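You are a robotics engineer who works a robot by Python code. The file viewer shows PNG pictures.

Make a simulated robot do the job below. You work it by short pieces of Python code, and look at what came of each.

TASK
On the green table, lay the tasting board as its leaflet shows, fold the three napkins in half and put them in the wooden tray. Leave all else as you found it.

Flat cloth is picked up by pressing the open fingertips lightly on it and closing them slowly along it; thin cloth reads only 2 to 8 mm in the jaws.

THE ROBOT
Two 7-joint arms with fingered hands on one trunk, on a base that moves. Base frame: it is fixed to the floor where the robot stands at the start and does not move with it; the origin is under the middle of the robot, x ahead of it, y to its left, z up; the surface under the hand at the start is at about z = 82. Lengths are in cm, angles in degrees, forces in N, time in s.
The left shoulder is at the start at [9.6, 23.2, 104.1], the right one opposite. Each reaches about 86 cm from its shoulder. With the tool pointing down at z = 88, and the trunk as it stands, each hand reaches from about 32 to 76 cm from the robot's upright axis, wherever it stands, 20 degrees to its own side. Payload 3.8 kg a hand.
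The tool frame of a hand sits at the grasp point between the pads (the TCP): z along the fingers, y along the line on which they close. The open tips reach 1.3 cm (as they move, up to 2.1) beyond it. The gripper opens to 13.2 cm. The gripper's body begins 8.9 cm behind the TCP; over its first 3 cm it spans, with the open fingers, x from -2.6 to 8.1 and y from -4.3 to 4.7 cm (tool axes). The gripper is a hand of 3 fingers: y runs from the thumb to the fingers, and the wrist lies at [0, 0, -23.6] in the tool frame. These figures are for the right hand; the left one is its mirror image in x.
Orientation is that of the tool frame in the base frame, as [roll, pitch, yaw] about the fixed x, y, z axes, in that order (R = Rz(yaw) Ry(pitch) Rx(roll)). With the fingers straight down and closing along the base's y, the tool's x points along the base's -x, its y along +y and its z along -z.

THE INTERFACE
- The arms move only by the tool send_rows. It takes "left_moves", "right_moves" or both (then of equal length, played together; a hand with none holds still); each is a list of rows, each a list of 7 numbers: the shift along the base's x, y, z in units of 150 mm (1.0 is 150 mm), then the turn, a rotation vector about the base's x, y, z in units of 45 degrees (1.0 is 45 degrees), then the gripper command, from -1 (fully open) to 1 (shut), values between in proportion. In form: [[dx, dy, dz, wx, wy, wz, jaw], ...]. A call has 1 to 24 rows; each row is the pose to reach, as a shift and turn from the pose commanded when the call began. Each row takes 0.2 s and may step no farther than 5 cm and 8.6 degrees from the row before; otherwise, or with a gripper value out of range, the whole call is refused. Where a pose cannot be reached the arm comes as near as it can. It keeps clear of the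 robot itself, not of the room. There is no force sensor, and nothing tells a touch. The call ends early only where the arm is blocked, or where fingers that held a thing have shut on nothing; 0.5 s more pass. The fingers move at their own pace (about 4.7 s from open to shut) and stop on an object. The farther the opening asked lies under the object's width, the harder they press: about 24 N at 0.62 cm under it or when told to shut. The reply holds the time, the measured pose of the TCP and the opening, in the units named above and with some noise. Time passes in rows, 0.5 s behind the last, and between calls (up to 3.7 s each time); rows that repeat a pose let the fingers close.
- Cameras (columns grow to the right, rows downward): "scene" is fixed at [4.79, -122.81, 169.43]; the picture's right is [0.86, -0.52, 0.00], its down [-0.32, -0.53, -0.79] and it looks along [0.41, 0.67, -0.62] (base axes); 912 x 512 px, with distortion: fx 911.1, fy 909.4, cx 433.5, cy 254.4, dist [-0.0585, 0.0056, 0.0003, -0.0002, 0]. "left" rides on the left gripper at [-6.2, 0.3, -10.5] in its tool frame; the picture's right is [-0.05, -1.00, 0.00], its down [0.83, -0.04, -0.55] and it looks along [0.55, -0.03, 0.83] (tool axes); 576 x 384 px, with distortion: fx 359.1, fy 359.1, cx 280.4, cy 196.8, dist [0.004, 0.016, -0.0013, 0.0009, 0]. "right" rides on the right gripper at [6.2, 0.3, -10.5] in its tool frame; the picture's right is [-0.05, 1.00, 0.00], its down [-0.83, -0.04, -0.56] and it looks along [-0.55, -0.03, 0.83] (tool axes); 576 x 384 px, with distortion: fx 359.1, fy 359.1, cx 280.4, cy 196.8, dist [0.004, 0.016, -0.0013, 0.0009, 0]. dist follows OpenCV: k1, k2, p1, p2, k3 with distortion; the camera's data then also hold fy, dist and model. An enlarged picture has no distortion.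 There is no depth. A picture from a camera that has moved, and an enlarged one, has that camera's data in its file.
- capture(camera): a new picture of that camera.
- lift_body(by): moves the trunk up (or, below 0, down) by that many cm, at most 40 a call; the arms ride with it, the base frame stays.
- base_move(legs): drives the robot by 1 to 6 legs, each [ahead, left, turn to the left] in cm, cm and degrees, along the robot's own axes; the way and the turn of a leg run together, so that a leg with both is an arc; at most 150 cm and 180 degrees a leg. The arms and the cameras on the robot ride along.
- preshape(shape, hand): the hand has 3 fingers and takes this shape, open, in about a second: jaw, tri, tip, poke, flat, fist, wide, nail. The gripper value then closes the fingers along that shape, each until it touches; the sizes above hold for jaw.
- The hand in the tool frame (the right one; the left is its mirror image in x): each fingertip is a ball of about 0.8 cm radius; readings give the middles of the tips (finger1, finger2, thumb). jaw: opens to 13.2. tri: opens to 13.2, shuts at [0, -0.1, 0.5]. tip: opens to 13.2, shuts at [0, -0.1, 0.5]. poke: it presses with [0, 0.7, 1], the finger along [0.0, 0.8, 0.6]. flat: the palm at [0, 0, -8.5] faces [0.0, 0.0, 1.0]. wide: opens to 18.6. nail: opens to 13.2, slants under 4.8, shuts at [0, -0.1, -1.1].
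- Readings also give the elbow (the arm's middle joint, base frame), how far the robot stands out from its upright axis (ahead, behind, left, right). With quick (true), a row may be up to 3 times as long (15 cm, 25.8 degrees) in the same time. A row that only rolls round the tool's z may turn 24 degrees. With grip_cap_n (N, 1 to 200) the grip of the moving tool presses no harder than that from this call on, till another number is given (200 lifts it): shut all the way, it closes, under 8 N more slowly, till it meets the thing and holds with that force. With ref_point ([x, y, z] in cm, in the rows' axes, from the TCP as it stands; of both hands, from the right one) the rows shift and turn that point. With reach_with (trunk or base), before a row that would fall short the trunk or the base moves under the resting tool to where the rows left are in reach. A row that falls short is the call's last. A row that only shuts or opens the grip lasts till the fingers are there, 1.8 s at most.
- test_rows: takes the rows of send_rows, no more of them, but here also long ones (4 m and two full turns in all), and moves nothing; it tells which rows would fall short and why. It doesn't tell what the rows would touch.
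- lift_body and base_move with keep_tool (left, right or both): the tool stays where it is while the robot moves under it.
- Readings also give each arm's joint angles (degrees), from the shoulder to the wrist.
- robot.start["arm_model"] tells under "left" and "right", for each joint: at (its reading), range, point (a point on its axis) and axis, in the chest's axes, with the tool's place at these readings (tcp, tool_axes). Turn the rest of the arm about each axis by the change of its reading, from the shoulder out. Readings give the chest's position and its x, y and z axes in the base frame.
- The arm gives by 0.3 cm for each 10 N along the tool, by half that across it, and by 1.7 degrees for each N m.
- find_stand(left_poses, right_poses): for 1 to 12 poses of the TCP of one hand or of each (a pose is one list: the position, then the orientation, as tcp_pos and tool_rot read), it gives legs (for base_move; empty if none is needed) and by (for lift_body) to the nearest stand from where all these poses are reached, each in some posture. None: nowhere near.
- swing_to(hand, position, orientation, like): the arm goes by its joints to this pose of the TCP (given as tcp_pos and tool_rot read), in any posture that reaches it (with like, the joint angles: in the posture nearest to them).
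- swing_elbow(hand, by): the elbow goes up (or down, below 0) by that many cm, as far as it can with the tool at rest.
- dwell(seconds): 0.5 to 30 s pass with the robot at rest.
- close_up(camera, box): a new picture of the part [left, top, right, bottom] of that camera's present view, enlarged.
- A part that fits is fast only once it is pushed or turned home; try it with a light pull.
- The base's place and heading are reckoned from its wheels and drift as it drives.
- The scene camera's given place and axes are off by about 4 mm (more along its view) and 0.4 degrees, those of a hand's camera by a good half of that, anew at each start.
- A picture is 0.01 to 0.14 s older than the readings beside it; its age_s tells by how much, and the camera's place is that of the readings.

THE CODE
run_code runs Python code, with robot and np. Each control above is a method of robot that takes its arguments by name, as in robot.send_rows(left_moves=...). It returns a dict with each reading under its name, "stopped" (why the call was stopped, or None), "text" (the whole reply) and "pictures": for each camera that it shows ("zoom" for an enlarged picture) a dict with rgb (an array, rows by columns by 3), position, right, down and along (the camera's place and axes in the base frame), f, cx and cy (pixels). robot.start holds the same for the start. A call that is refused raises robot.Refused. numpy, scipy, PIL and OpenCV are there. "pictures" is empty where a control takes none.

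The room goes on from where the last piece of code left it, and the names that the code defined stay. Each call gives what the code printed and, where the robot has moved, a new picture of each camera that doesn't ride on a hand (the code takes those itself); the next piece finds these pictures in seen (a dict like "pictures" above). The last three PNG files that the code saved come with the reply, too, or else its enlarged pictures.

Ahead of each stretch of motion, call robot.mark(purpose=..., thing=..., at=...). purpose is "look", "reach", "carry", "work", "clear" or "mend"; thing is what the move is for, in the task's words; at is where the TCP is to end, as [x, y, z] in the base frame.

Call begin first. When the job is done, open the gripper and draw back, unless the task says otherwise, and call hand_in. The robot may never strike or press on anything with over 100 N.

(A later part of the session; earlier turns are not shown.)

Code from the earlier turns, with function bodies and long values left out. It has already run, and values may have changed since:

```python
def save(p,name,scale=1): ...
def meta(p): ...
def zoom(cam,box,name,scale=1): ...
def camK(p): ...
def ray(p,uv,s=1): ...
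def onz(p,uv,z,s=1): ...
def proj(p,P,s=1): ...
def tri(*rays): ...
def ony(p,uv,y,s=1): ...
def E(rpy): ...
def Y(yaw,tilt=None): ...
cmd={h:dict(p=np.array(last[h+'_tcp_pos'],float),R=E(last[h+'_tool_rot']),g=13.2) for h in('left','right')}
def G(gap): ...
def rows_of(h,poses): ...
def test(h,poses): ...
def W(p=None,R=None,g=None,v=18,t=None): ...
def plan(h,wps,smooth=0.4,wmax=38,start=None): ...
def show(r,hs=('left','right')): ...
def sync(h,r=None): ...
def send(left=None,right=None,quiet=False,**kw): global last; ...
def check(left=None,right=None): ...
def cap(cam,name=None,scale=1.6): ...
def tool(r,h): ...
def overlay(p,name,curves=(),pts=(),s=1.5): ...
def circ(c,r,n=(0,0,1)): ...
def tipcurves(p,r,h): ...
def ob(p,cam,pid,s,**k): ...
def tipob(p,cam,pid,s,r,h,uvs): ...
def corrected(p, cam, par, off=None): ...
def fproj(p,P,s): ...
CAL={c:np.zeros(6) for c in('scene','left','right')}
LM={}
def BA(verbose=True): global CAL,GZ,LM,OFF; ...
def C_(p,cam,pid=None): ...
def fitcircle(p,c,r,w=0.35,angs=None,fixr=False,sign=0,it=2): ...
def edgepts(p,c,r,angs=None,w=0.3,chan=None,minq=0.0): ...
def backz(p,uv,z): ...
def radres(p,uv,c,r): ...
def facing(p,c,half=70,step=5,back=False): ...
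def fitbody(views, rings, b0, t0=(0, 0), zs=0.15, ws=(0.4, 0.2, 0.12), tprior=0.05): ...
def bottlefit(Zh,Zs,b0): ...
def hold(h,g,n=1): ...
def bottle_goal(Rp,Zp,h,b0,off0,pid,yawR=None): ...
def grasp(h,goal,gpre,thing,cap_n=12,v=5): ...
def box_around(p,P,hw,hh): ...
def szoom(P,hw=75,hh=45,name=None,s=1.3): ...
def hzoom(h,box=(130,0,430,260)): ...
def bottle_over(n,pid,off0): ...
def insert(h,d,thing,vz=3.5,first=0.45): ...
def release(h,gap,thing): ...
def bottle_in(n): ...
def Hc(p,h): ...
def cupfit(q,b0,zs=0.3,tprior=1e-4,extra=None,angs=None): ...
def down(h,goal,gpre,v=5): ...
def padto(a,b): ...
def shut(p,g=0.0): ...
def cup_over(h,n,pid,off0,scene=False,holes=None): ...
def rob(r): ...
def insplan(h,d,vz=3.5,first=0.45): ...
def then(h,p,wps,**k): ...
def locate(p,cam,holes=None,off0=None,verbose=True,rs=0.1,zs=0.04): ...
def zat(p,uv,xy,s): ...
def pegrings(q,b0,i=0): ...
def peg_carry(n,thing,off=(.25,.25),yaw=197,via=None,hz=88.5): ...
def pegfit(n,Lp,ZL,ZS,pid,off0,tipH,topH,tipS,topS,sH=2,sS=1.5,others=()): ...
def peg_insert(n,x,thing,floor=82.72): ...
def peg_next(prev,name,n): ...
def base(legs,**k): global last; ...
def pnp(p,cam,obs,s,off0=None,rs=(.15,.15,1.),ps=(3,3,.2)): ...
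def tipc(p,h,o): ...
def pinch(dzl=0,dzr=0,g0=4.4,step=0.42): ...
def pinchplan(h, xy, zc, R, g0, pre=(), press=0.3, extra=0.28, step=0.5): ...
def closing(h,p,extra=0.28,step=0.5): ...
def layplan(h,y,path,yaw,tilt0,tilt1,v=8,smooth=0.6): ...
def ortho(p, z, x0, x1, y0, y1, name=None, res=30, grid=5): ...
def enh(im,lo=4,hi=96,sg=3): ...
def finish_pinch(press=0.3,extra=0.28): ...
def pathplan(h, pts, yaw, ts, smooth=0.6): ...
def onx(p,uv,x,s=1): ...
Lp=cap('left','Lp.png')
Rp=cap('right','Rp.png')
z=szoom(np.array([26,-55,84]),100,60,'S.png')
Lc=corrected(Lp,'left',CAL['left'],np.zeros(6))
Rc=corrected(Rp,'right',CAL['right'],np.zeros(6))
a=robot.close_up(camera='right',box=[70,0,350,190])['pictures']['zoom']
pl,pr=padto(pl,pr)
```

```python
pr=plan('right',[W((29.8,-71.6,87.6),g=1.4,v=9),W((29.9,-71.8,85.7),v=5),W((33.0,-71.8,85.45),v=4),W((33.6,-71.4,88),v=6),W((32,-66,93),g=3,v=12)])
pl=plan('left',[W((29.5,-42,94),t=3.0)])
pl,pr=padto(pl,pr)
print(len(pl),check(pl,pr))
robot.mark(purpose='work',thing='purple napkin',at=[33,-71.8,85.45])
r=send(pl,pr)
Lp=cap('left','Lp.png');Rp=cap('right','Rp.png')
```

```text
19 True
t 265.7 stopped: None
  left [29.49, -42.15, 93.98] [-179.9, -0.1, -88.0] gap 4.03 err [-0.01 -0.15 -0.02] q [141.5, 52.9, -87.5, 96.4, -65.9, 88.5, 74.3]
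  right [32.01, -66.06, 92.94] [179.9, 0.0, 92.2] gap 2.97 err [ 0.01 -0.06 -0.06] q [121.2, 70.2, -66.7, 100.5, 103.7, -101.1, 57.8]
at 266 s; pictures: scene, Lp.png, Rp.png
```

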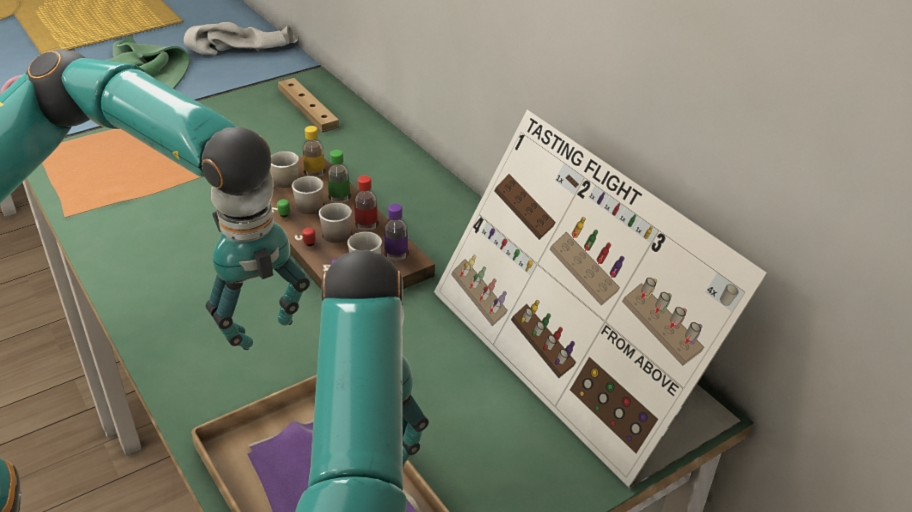

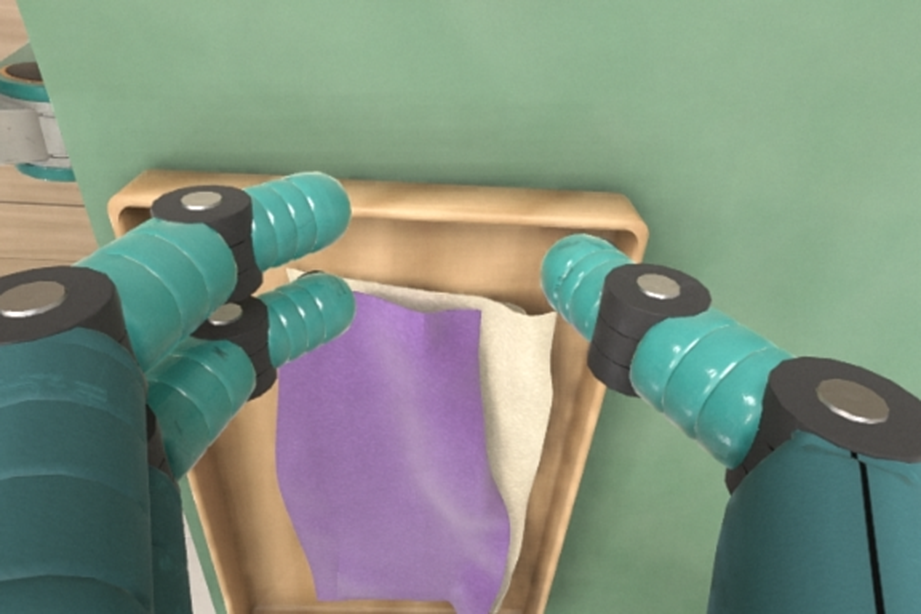

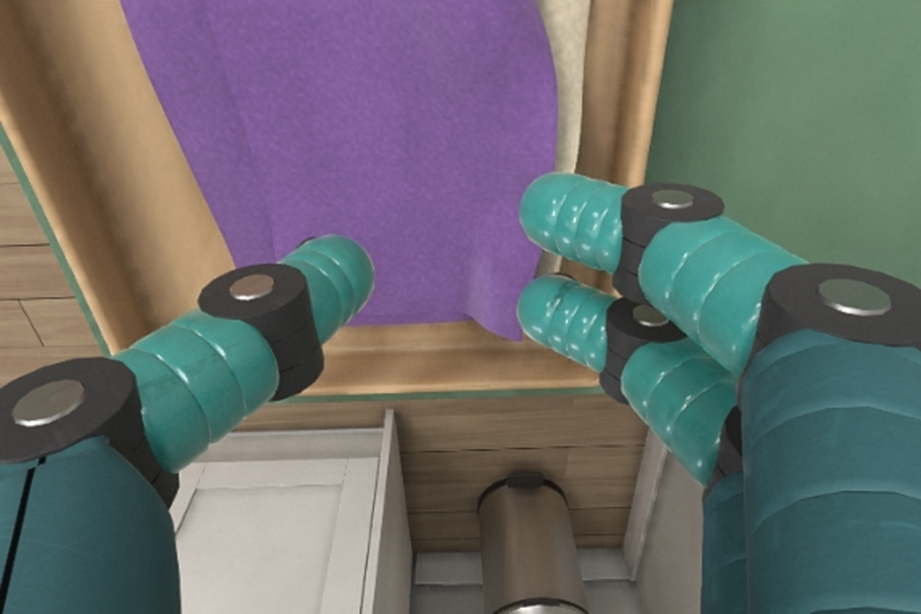

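```python
pr=plan('right',[W((28.1,-40.1,89.5),Y(90.5),g=4.2,v=16)],smooth=.6)
pl=plan('left',[W((27.9,-21.4,89.5),Y(270.5),g=4.2,v=13)],smooth=.6)
pl,pr=padto(pl,pr)
print(len(pl),check(pl,pr),min(np.linalg.norm(a[0]-b[0]) for a,b in zip(pl,pr)))
robot.mark(purpose='reach',thing='orange napkin',at=[28,25.1,89.5])
r=send(pl,pr)
r=base([[0,55.7,0]])
Lp=cap('left','Lp.png');Rp=cap('right','Rp.png')
z=szoom(np.array([28,22,83]),110,70,'S.png')
```

```text
12 True 18.701069488133573
t 268.6 stopped: None
  left [27.95, -21.51, 89.48] [-180.0, 0.2, -89.6] gap 4.12 err [ 0.05 -0.11 -0.02] q [133.0, 85.6, -90.1, 112.8, -72.1, 87.5, 54.7]
  right [28.11, -40.21, 89.49] [179.9, 0.1, 90.7] gap 3.99 err [ 0.01 -0.11 -0.01] q [130.1, 31.8, -73.4, 85.6, 100.9, -95.0, 82.4]
time: 273.8
left_tcp_pos: [27.71, 34.56, 89.48]
left_tool_rot: [-180.0, 0.2, -89.6]
left_finger_gap: 4.12
left_shape: jaw
left_fingertips: [[-1.18, 2.78, 0.53], [1.17, 2.75, 0.58], [-0.04, -3.01, 0.38]]
left_joint angles: [133.0, 85.6, -90.0, 112.8, -72.1, 87.5, 54.7]
left_elbow: [8.1, 56.9, 113.59]
right_tcp_pos: [27.88, 15.85, 89.45]
right_tool_rot: [-180.0, 0.2, 90.7]
right_finger_gap: 3.99
right_shape: jaw
right_fingertips: [[1.17, 2.78, 0.62], [-1.26, 2.79, 0.62], [0.0, -2.97, 0.38]]
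right_joint angles: [130.1, 31.8, -73.4, 85.5, 100.9, -95.1, 82.4]
right_elbow: [21.5, -13.2, 109.99]
trunk travel left (down, up): [-32.6, 15.6]
robot x, y, heading: [-20.11, 8.57, 0.0]
stands out: [55.0, 28.0, 55.0, 31.0]
chest position: [-14.96, 9.03, 102.59]
chest axes: [[0.8582, 0.0008, -0.5133], [-0.0014, 1.0, -0.0007], [0.5133, 0.0013, 0.8582]]
at 274 s; pictures: scene, Lp.png, Rp.png, S.png
```

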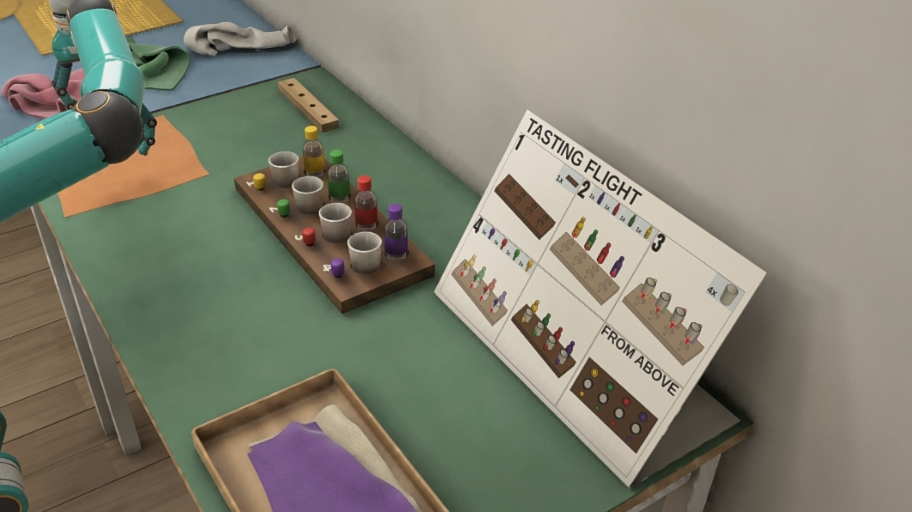

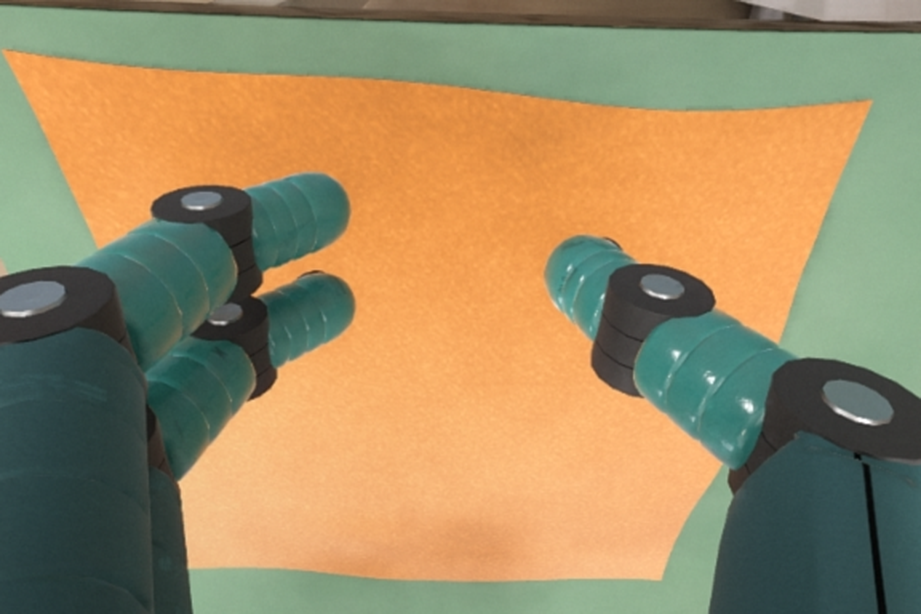

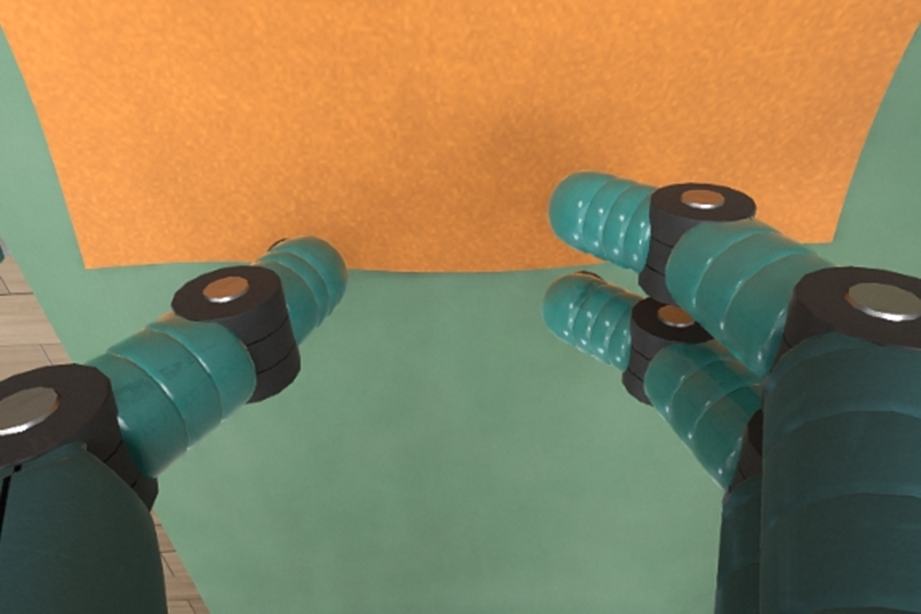

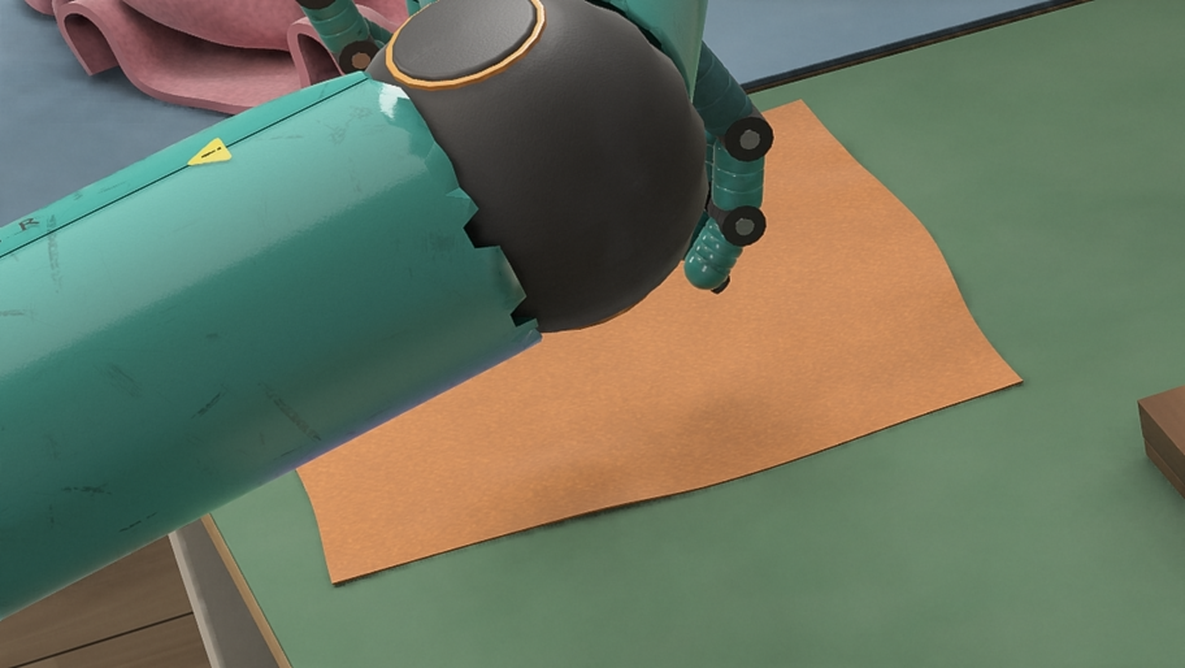

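```python
Lc=corrected(Lp,'left',CAL['left'],np.zeros(6));Rc=corrected(Rp,'right',CAL['right'],np.zeros(6))
offL=pnp(Lp,'left',[(LM['oFL'],(3,49)),(LM['oBL'],(873,100)),(LM['oBR'],(662,580))],1.6,off0=[.1,.4,.2,0,0,0])
offR=pnp(Rp,'right',[(LM['oFR'],(85,269)),(LM['oBR'],(833,242))],1.6,off0=[.3,-.2,-.25,0,0,0])
Lc2=corrected(Lp,'left',CAL['left'],offL);Rc2=corrected(Rp,'right',CAL['right'],offR)
for uv in[(3,49),(50,150),(95,245),(873,100),(828,205),(781,340)]: print('L',uv,onz(Lc2,uv,82.1,1.6),onz(Lc,uv,81.9,1.6))
for uv in[(85,269),(62,190),(40,120),(0,30),(833,242),(850,180),(875,110),(920,25)]: print('R',uv,onz(Rc2,uv,82.1,1.6),onz(Rc,uv,82.35,1.6))
ortho(Lc2,82.1,12,44,9,41,'oL.png',res=26);ortho(Rc2,82.1,12,44,9,41,'oR.png',res=26)
```

```text
off [ 0.43  0.56  0.18 -0.04 -0.01 -0.35] res [-0.01 -0.52 -0.52  0.41  1.25  0.15]
off [ 0.34 -0.03 -0.17 -0.01  0.    0.15] res [-0.1   0.07  0.1   0.01]
L (3, 49) [15.34 37.6  82.1 ] [14.91 36.97 81.9 ]
L (50, 150) [15.66 34.75 82.1 ] [15.25 34.12 81.9 ]
L (95, 245) [16.1  31.48 82.1 ] [15.71 30.85 81.9 ]
L (873, 100) [40.67 37.55 82.1 ] [40.27 37.07 81.9 ]
L (828, 205) [40.76 34.24 82.1 ] [40.38 33.76 81.9 ]
L (781, 340) [41.28 28.75 82.1 ] [40.94 28.27 81.9 ]
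R (85, 269) [15.5  12.51 82.1 ] [15.19 12.62 82.35]
R (62, 190) [15.9  15.35 82.1 ] [15.6  15.45 82.35]
R (40, 120) [16.16 17.51 82.1 ] [15.87 17.59 82.35]
R (0, 30) [16.15 19.87 82.1 ] [15.87 19.94 82.35]
R (833, 242) [40.88 12.7  82.1 ] [40.45 12.75 82.35]
R (850, 180) [40.66 14.86 82.1 ] [40.24 14.89 82.35]
R (875, 110) [40.6  16.97 82.1 ] [40.19 16.99 82.35]
R (920, 25) [40.9  19.14 82.1 ] [40.49 19.15 82.35]
at 274 s; pictures: oL.png, oR.png
```

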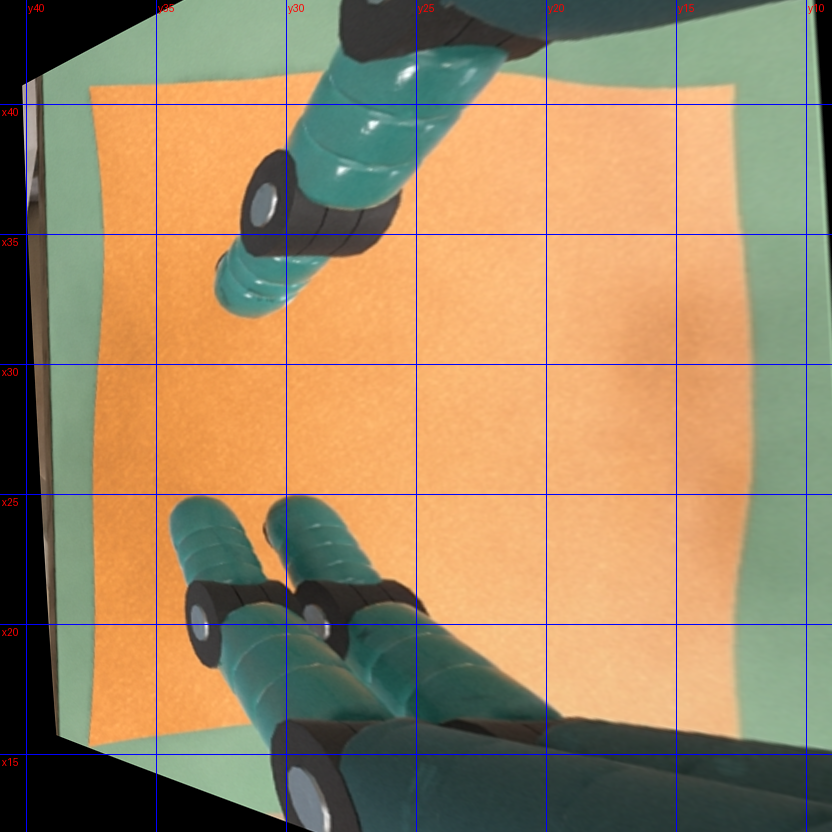

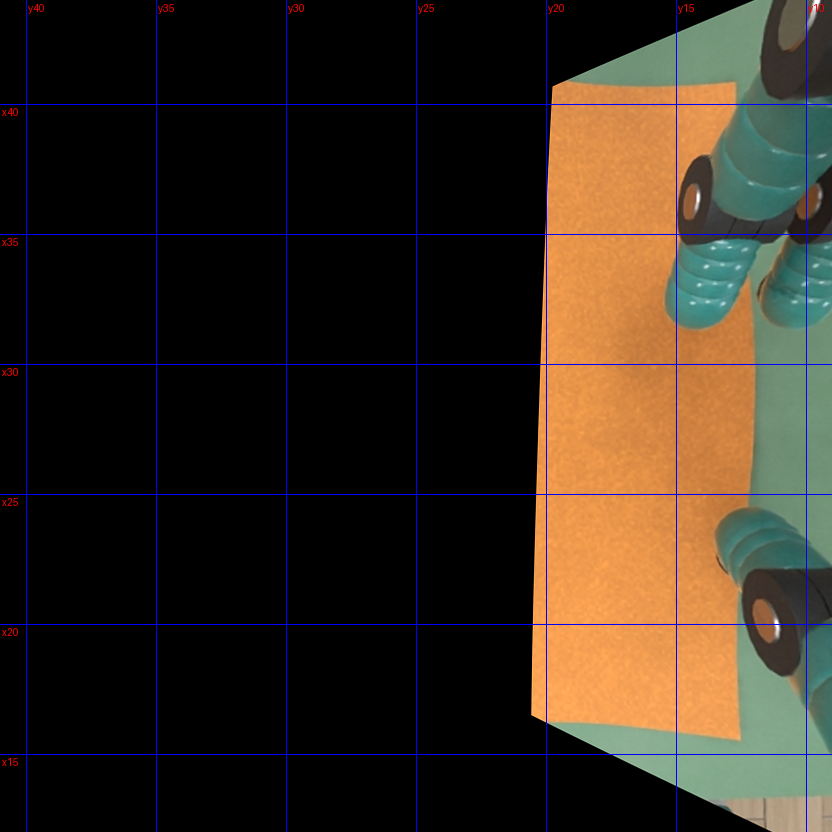

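```python
pl=pinchplan('left',(27.7,33.75),83.3,Y(270.3,(0,1.0,0)),4.4,press=0.45)
pr=pinchplan('right',(28.0,15.25),83.5,Y(90.3,(0,-0.6,0)),4.5,press=0.45)
pl,pr=padto(pl,pr)
pl=closing('left',pl,step=0.35);pr=closing('right',pr,step=0.36)
pl,pr=padto(pl,pr)
print(len(pl),check(pl,pr))
robot.mark(purpose='reach',thing='orange napkin',at=[27.85,24.5,82.9])
r=send(pl,pr)
print(r['left_fingertips'],r['right_fingertips'])
Lp=cap('left','Lp.png');Rp=cap('right','Rp.png')
z=szoom(np.array([28,22,83]),110,70,'S.png')
```

```text
19 True
STOPPED time: 278.2
left_tcp_pos: [27.64, 33.62, 83.27]
left_tool_rot: [178.7, 0.2, -89.7]
left_finger_gap: 2.81
left_shape: jaw
left_fingertips: [[-1.2, 2.05, 0.43], [1.18, 1.9, 0.41], [-0.02, -2.07, 0.31]]
left_joint angles: [125.9, 83.1, -91.7, 114.3, -77.0, 80.9, 56.7]
left_elbow: [9.59, 56.51, 111.4]
right_tcp_pos: [28.29, 15.15, 83.56]
right_tool_rot: [179.3, -0.1, 90.1]
right_finger_gap: 3.53
right_shape: jaw
right_fingertips: [[1.18, 2.47, 0.48], [-1.14, 2.93, 0.62], [-0.02, -2.93, 0.47]]
right_joint angles: [124.3, 32.0, -75.9, 88.7, 95.2, -90.4, 83.9]
right_elbow: [22.0, -14.11, 106.59]
left joints allow a turn about the tool's z of: [230.0, -110.0]
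right joints allow a turn about the tool's z of: [90.0, -250.0]
trunk travel left (down, up): [-32.6, 15.6]
robot x, y, heading: [-20.1, 8.55, 0.0]
stands out: [55.0, 28.0, 55.0, 31.0]
chest position: [-14.98, 8.9, 102.58]
chest axes: [[0.8584, 0.0012, -0.5131], [-0.0013, 1.0, 0.0002], [0.5131, 0.0005, 0.8584]]
stopped in row 12 (right hand): the held thing left the tool; the commanded pose is now the measured one
t 278.2 stopped: stopped in row 12 (right hand): the held thing left the tool; the commanded pose is now the measured one
  left [27.64, 33.62, 83.27] [178.7, 0.2, -89.7] gap 2.81 err [0. 0. 0.] q [125.9, 83.1, -91.7, 114.3, -77.0, 80.9, 56.7]
  right [28.29, 15.15, 83.56] [179.3, -0.1, 90.1] gap 3.53 err [0. 0. 0.] q [124.3, 32.0, -75.9, 88.7, 95.2, -90.4, 83.9]
[[-1.2, 2.05, 0.43], [1.18, 1.9, 0.41], [-0.02, -2.07, 0.31]] [[1.18, 2.47, 0.48], [-1.14, 2.93, 0.62], [-0.02, -2.93, 0.47]]
at 278 s; pictures: scene, Lp.png, Rp.png, S.png
```

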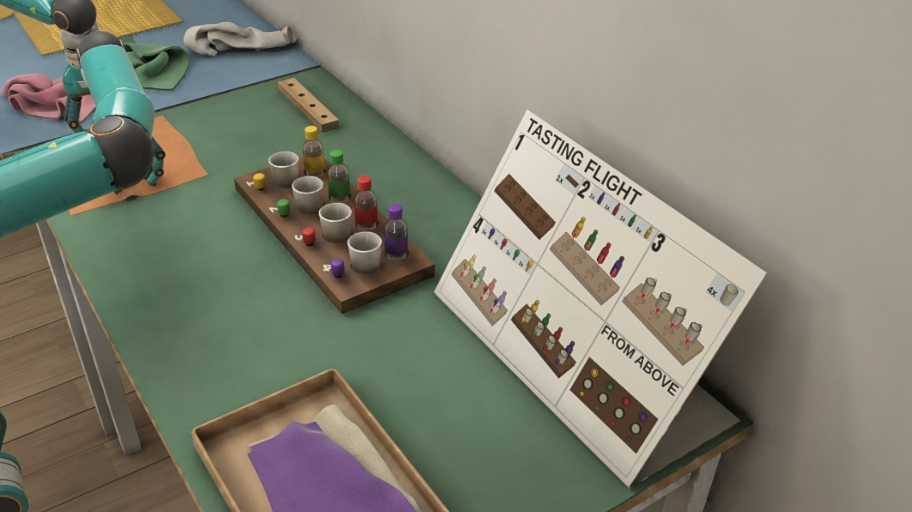

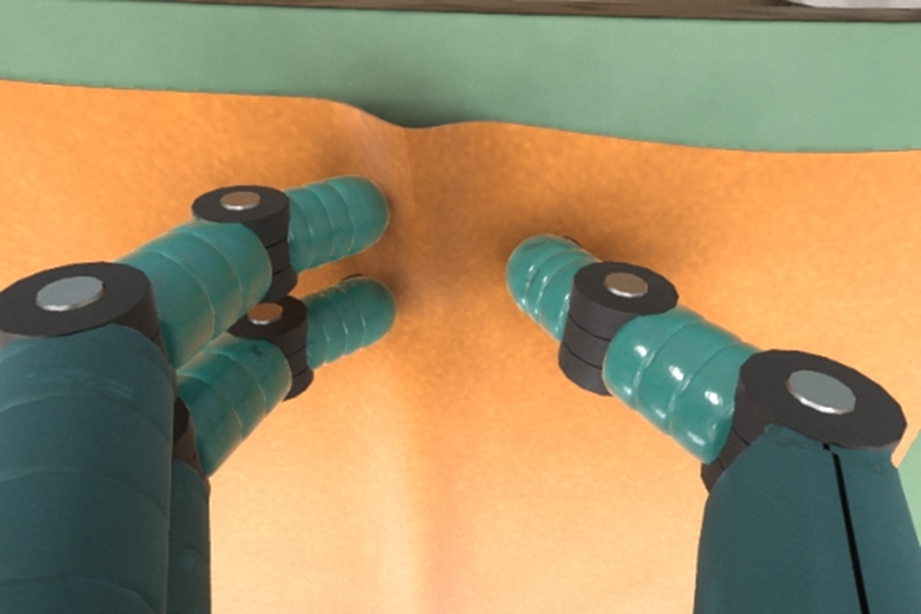

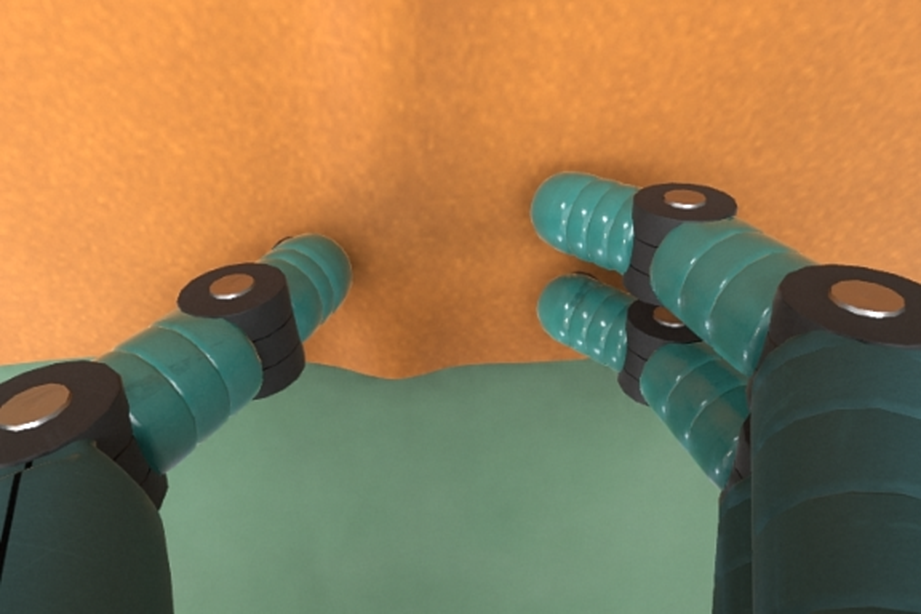

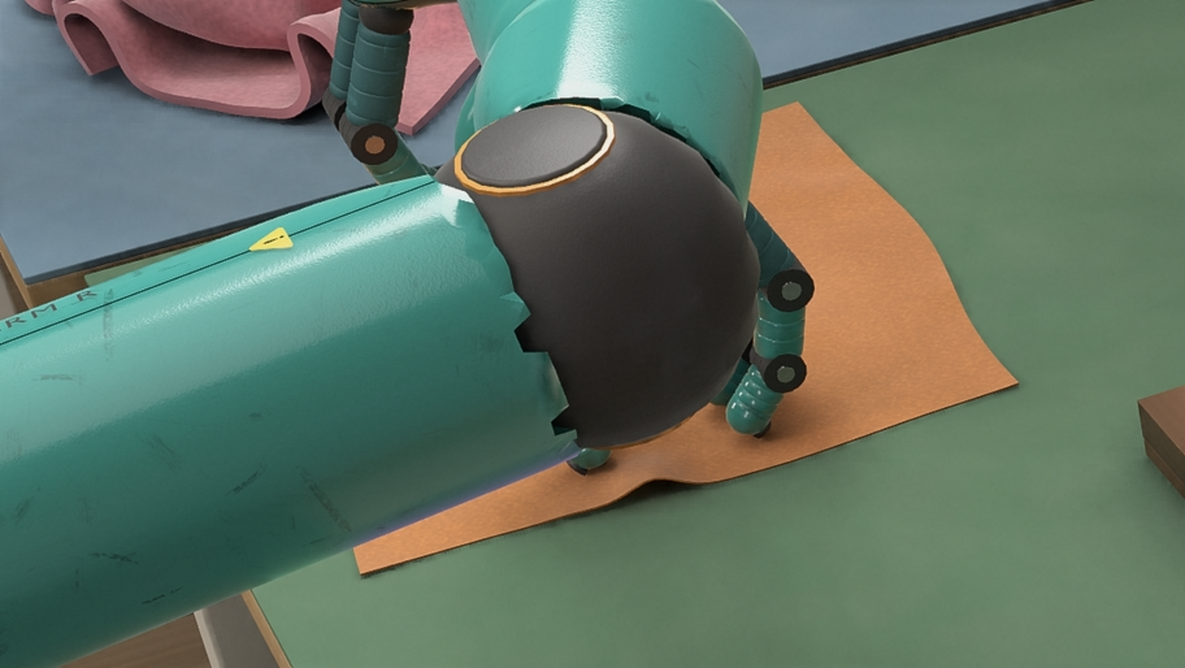

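```python
Lc2=corrected(Lp,'left',CAL['left'],offL);Rc2=corrected(Rp,'right',CAL['right'],offR)
print('L apex',onz(Lc2,(412,128),83.2,1.6),'feet',onz(Lc2,(325,99),82.15,1.6),onz(Lc2,(490,121),82.15,1.6))
print('R apex',tri(ray(Rc2,(397,379),1.6),ray(z,(660,478),1.3)),onz(Rc2,(310,363),82.15,1.6),onz(Rc2,(480,364),82.15,1.6))
for uv in[(360,574),(1018,383),(797,102)]: print(uv,onz(z,uv,82.1,1.3))
for uv in[(335,584),(1022,381),(801,100)]: print('before',onz(z,uv,82.1,1.3))
a=robot.close_up(camera='left',box=[150,30,400,200])['pictures']['zoom'];save(a,'a.png',1.6)
b=robot.close_up(camera='right',box=[150,90,400,260])['pictures']['zoom'];save(b,'b.png',1.6)
c=szoom(np.array([28,13,82.5]),30,20,'c.png',s=1.2)
```

```text
L apex [27.2 37.2 83.2] feet [25.41 37.36 82.15] [28.68 37.13 82.15]
R apex (array([27.23, 12.17, 82.77]), [0.13637753076856368, 0.13637753076856005]) [24.87 12.3  82.15] [29.16 12.05 82.15]
(360, 574) [16.78 12.65 82.1 ]
(1018, 383) [40.86 12.59 82.1 ]
(797, 102) [40.45 37.47 82.1 ]
before [15.88 12.49 82.1 ]
before [41.03 12.64 82.1 ]
before [40.65 37.55 82.1 ]
at 278 s; pictures: a.png, b.png, c.png
```

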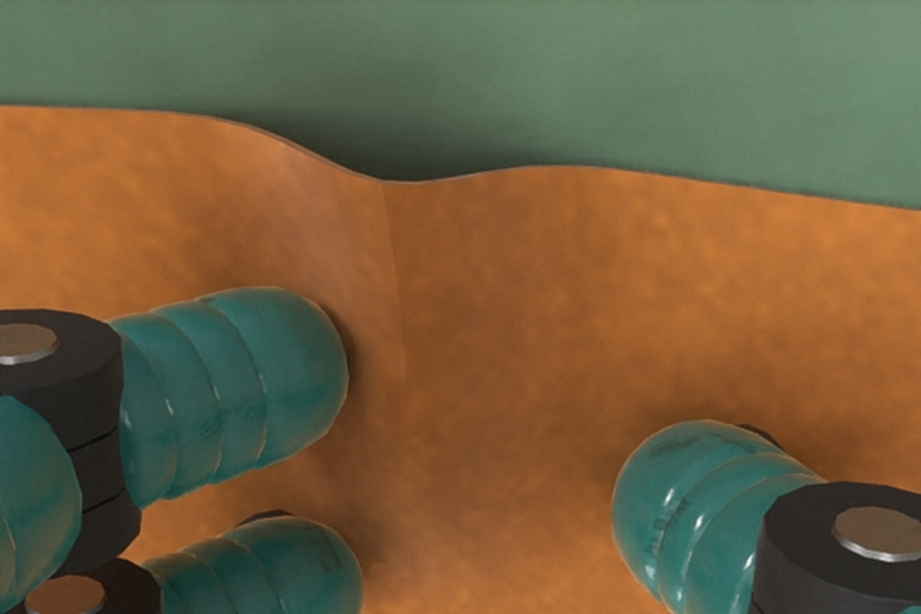

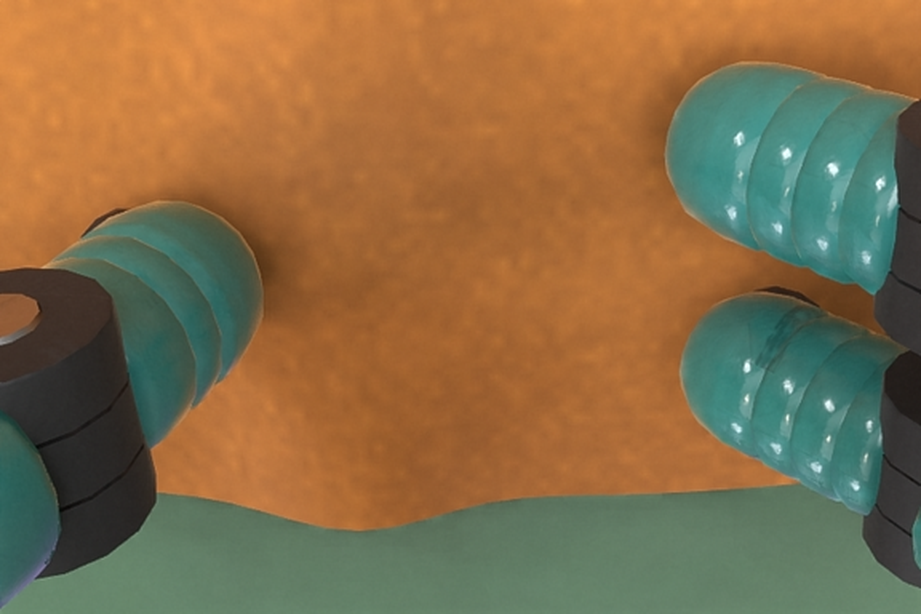

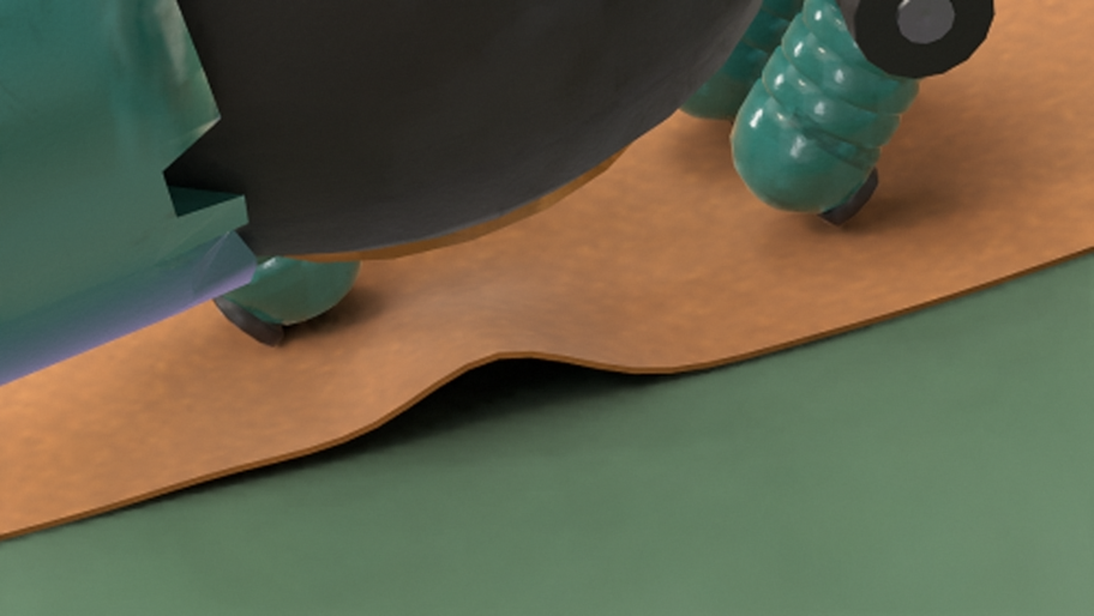

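```python
cmd['left']['g']=2.8;cmd['right']['g']=3.6
pl=plan('left',[W((27.55,33.7,83.9),g=3.0,t=.3),W((26.7,33.75,83.9),Y(270.3,(0,1.0,0)),g=4.4,t=.5),W((26.7,33.75,82.95),v=3)])
pr=plan('right',[W((28.1,15.2,84.2),g=3.7,t=.3),W((26.95,15.25,84.2),Y(90.3,(0,-0.6,0)),g=4.5,t=.5),W((26.95,15.25,83.25),v=3)])
pl,pr=padto(pl,pr)
pl=closing('left',pl,step=0.45);pr=closing('right',pr,step=0.46)
pl,pr=padto(pl,pr)
print(len(pl),check(pl,pr))
robot.mark(purpose='mend',thing='orange napkin',at=[26.8,24.5,83.0])
r=send(pl,pr)
print(r['left_fingertips'],r['right_fingertips'])
Lp=cap('left','Lp.png');Rp=cap('right','Rp.png')
z=szoom(np.array([28,22,83]),110,70,'S.png')
```

```text
17 True
t 284.5 stopped: None
  left [26.53, 33.7, 82.98] [179.0, 0.0, -89.6] gap 1.22 err [-0.17 -0.05  0.31] q [125.2, 84.5, -91.3, 117.1, -77.7, 80.2, 58.1]
  right [26.82, 15.27, 83.05] [179.0, -0.1, 90.1] gap 1.16 err [-0.13  0.02  0.08] q [123.7, 32.2, -75.9, 92.1, 94.4, -90.0, 86.9]
[[-1.22, 1.07, 0.15], [1.25, 0.92, 0.09], [0.04, -0.2, -0.18]] [[1.23, 0.82, 0.13], [-1.15, 0.67, 0.26], [0.01, -0.4, -0.07]]
at 284 s; pictures: scene, Lp.png, Rp.png, S.png
```

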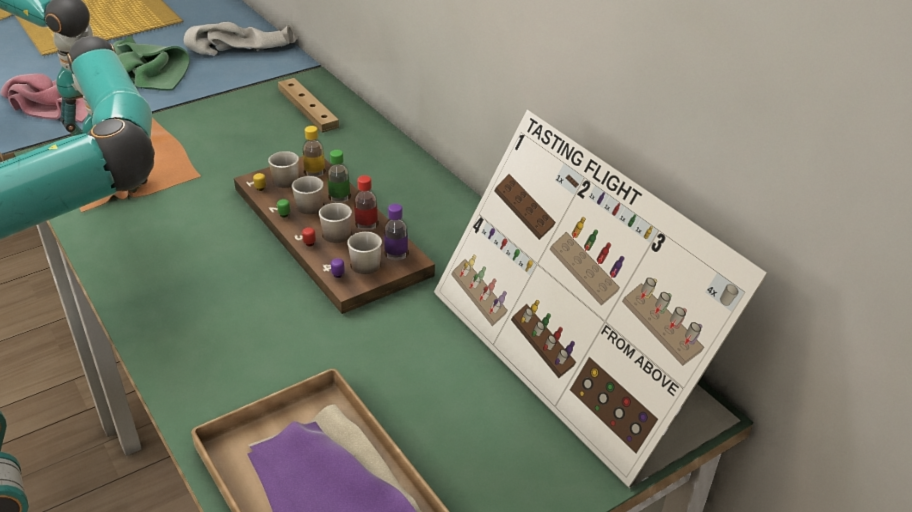

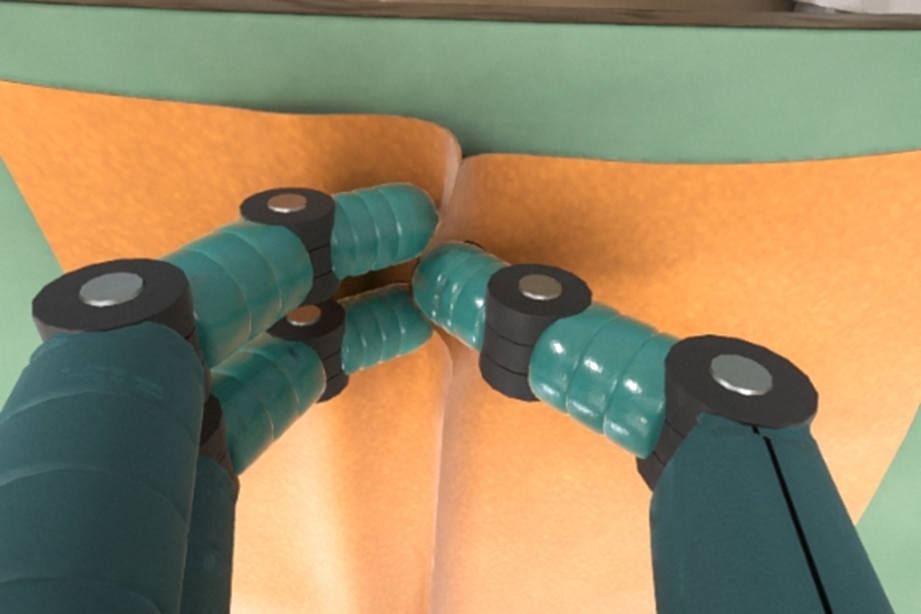

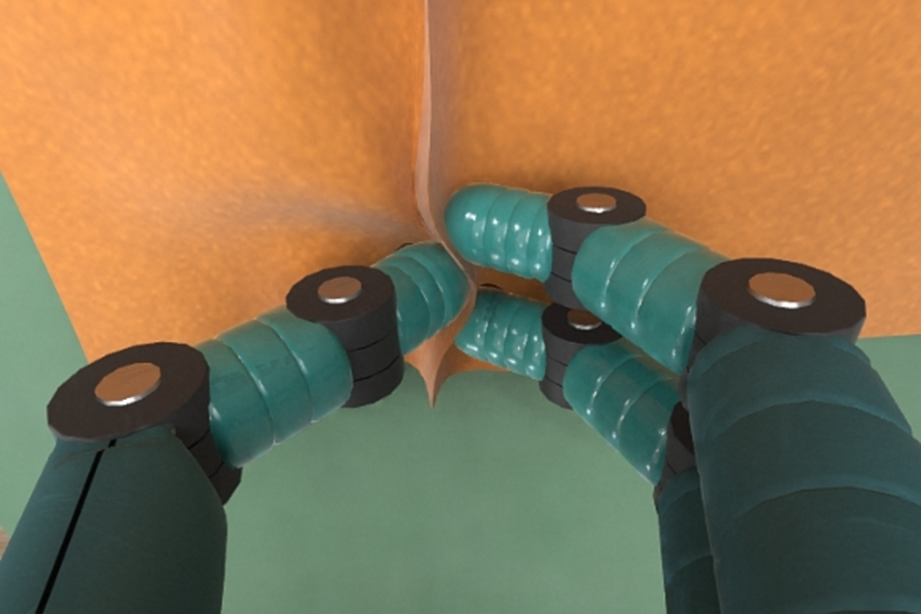

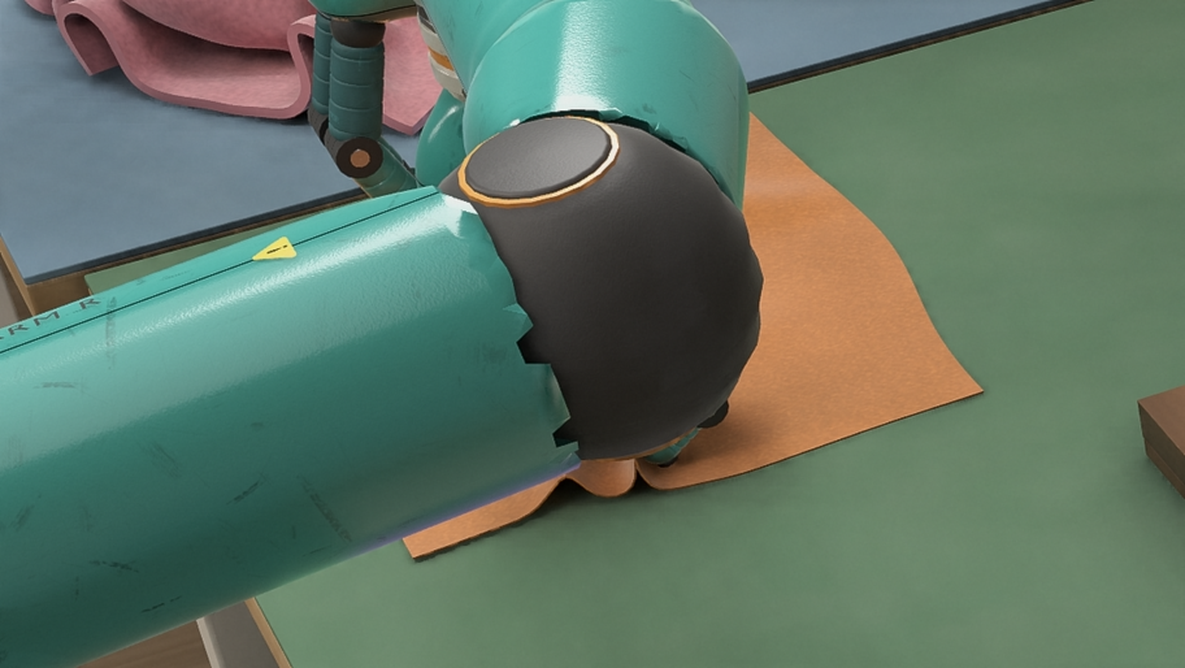

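```python
pl=plan('left',[W((26.7,33.7,83.5),t=.6),W((26.7,33.65,86),v=4),W((25.5,33.6,98.2),Y(270.3),v=8)],smooth=.6)
pr=plan('right',[W((26.95,15.3,83.8),t=.6),W((26.95,15.35,86.3),v=4),W((25.7,15.4,98.5),Y(90.3),v=8)],smooth=.6)
pl,pr=padto(pl,pr)
print(len(pl),check(pl,pr))
robot.mark(purpose='work',thing='orange napkin',at=[25.6,24.5,98.3])
r=send(pl,pr)
print(r['left_fingertips'],r['right_fingertips'])
Lp=cap('left','Lp.png');Rp=cap('right','Rp.png')
z=szoom(np.array([26,20,90]),100,75,'S.png')
```

```text
17 True
t 288.6 stopped: None
  left [25.47, 33.63, 98.06] [-180.0, 0.1, -89.8] gap 0.59 err [-0.03  0.03 -0.14] q [140.3, 85.9, -83.8, 111.0, -64.4, 98.5, 56.8]
  right [25.52, 15.48, 98.25] [-179.9, 0.1, 90.2] gap 0.46 err [-0.18  0.08 -0.25] q [138.1, 33.3, -69.5, 84.2, 108.5, -101.6, 84.4]
[[-1.22, 0.8, 0.42], [1.24, 0.79, 0.4], [0.02, -0.17, -0.01]] [[1.18, 0.64, 0.33], [-1.23, 0.68, 0.29], [-0.05, -0.39, 0.08]]
at 290 s; pictures: scene, Lp.png, Rp.png, S.png
```

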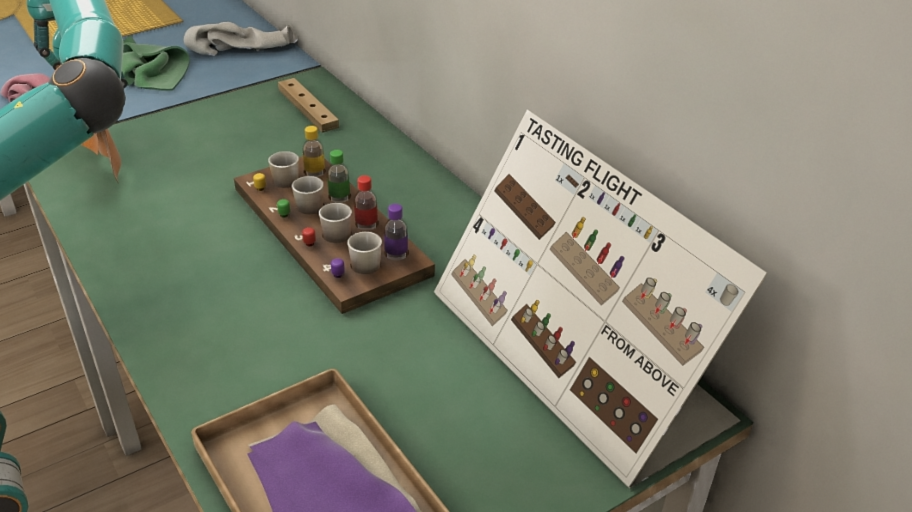

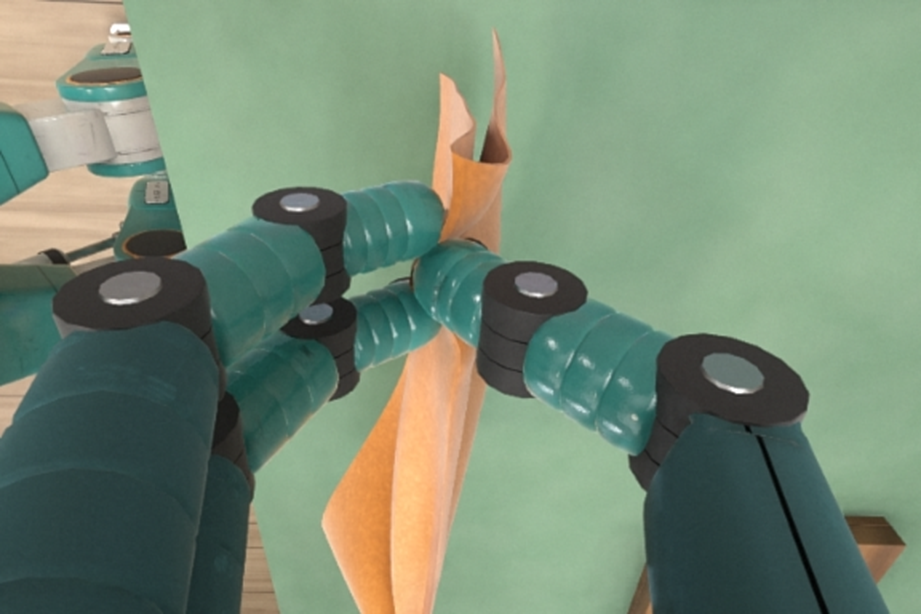

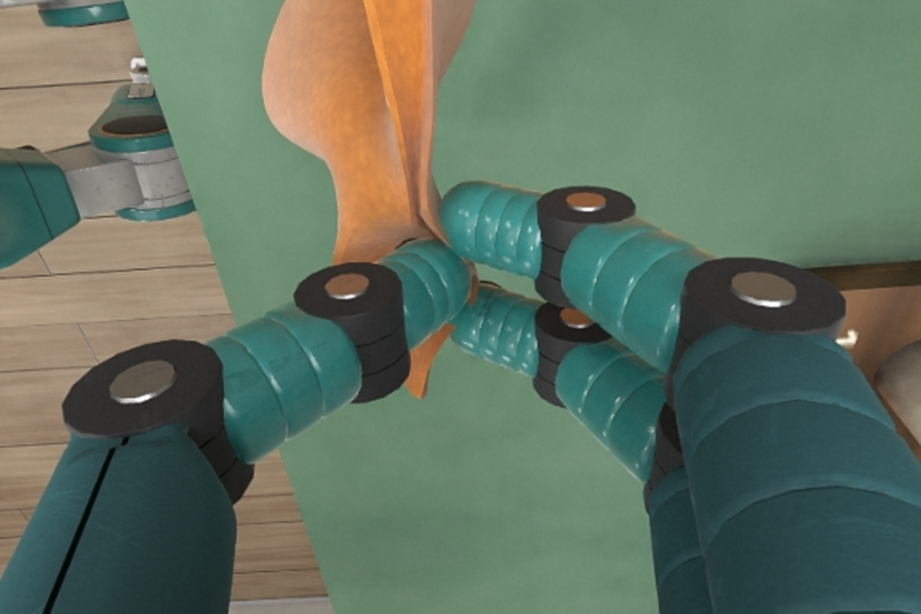

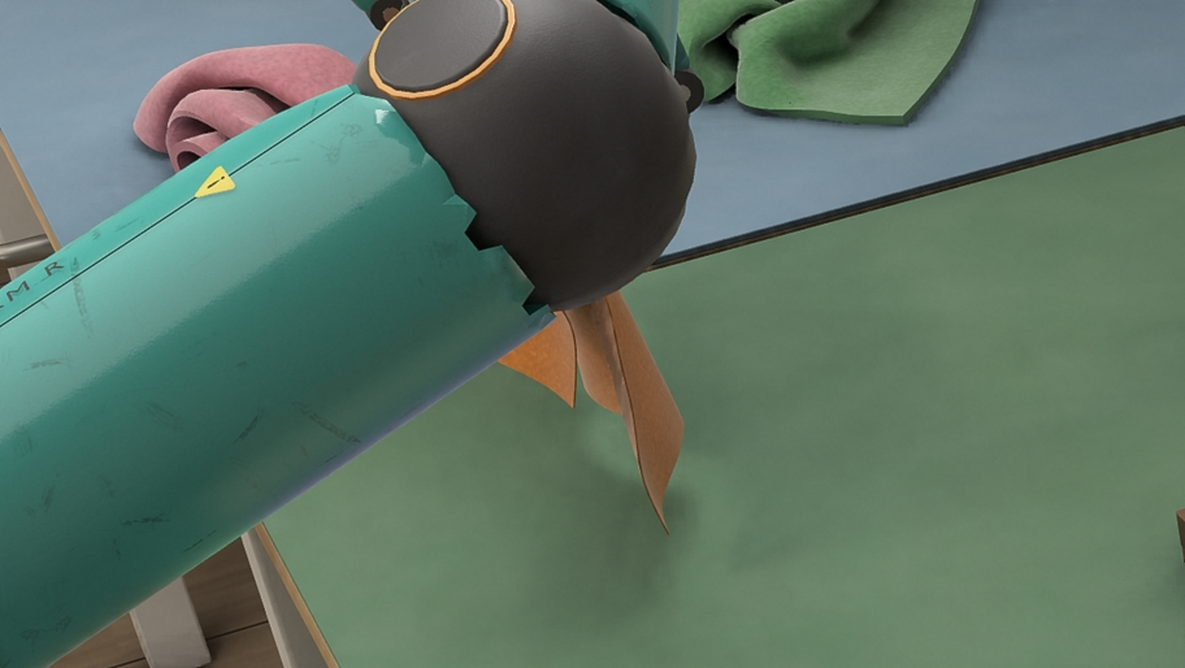

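```python
Lc2=corrected(Lp,'left',CAL['left'],offL);Rc2=corrected(Rp,'right',CAL['right'],offR)
for y in(11.5,12.3,13.3,14.3):
    print(y,ony(z,(668,534),y,1.3),ony(z,(574,407),y,1.3))
for y in(36.5,37.2,38):
    print(y,ony(Lc2,(494,29),y,1.6),ony(Lc2,(441,73),y,1.6),ony(Lc2,(480,165),y,1.6))
print(Lc2['position'],Rc2['position'])
print('near corner R by left cam', [onz(Lc2,(322,524),zz,1.6) for zz in(87,88,89,90)])
print([onz(Rc2,(264,70),zz,1.6) for zz in(87,88,89,90)])
a=robot.close_up(camera='left',box=[220,0,380,130])['pictures']['zoom'];save(a,'a.png',1.6)
b=robot.close_up(camera='left',box=[170,200,340,384])['pictures']['zoom'];save(b,'b.png',1.6)
c=robot.close_up(camera='right',box=[140,0,360,260])['pictures']['zoom'];save(c,'c.png',1.6)
```

```text
11.5 [25.42 11.5  86.09] [23.3  11.5  92.37]
12.3 [25.55 12.3  85.6 ] [23.41 12.3  91.91]
13.3 [25.7  13.3  84.97] [23.55 13.3  91.33]
14.3 [25.85 14.3  84.35] [23.68 14.3  90.76]
36.5 [27.91 36.5  78.7 ] [25.54 36.5  89.39] [26.39 36.5  97.84]
37.2 [27.47 37.2  84.39] [25.55 37.2  93.05] [26.24 37.2  99.9 ]
38 [26.97 38.   90.9 ] [25.57 38.   97.24] [ 26.07  38.   102.24]
[ 25.6   40.18 108.65] [ 26.12  21.52 108.27]
near corner R by left cam [array([19.5 , 10.49, 87.  ]), array([19.78, 11.86, 88.  ]), array([20.06, 13.23, 89.  ]), array([20.35, 14.6 , 90.  ])]
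[array([19.48, 17.69, 87.  ]), array([19.79, 17.87, 88.  ]), array([20.11, 18.05, 89.  ]), array([20.42, 18.23, 90.  ])]
at 291 s; pictures: a.png, b.png, c.png
```

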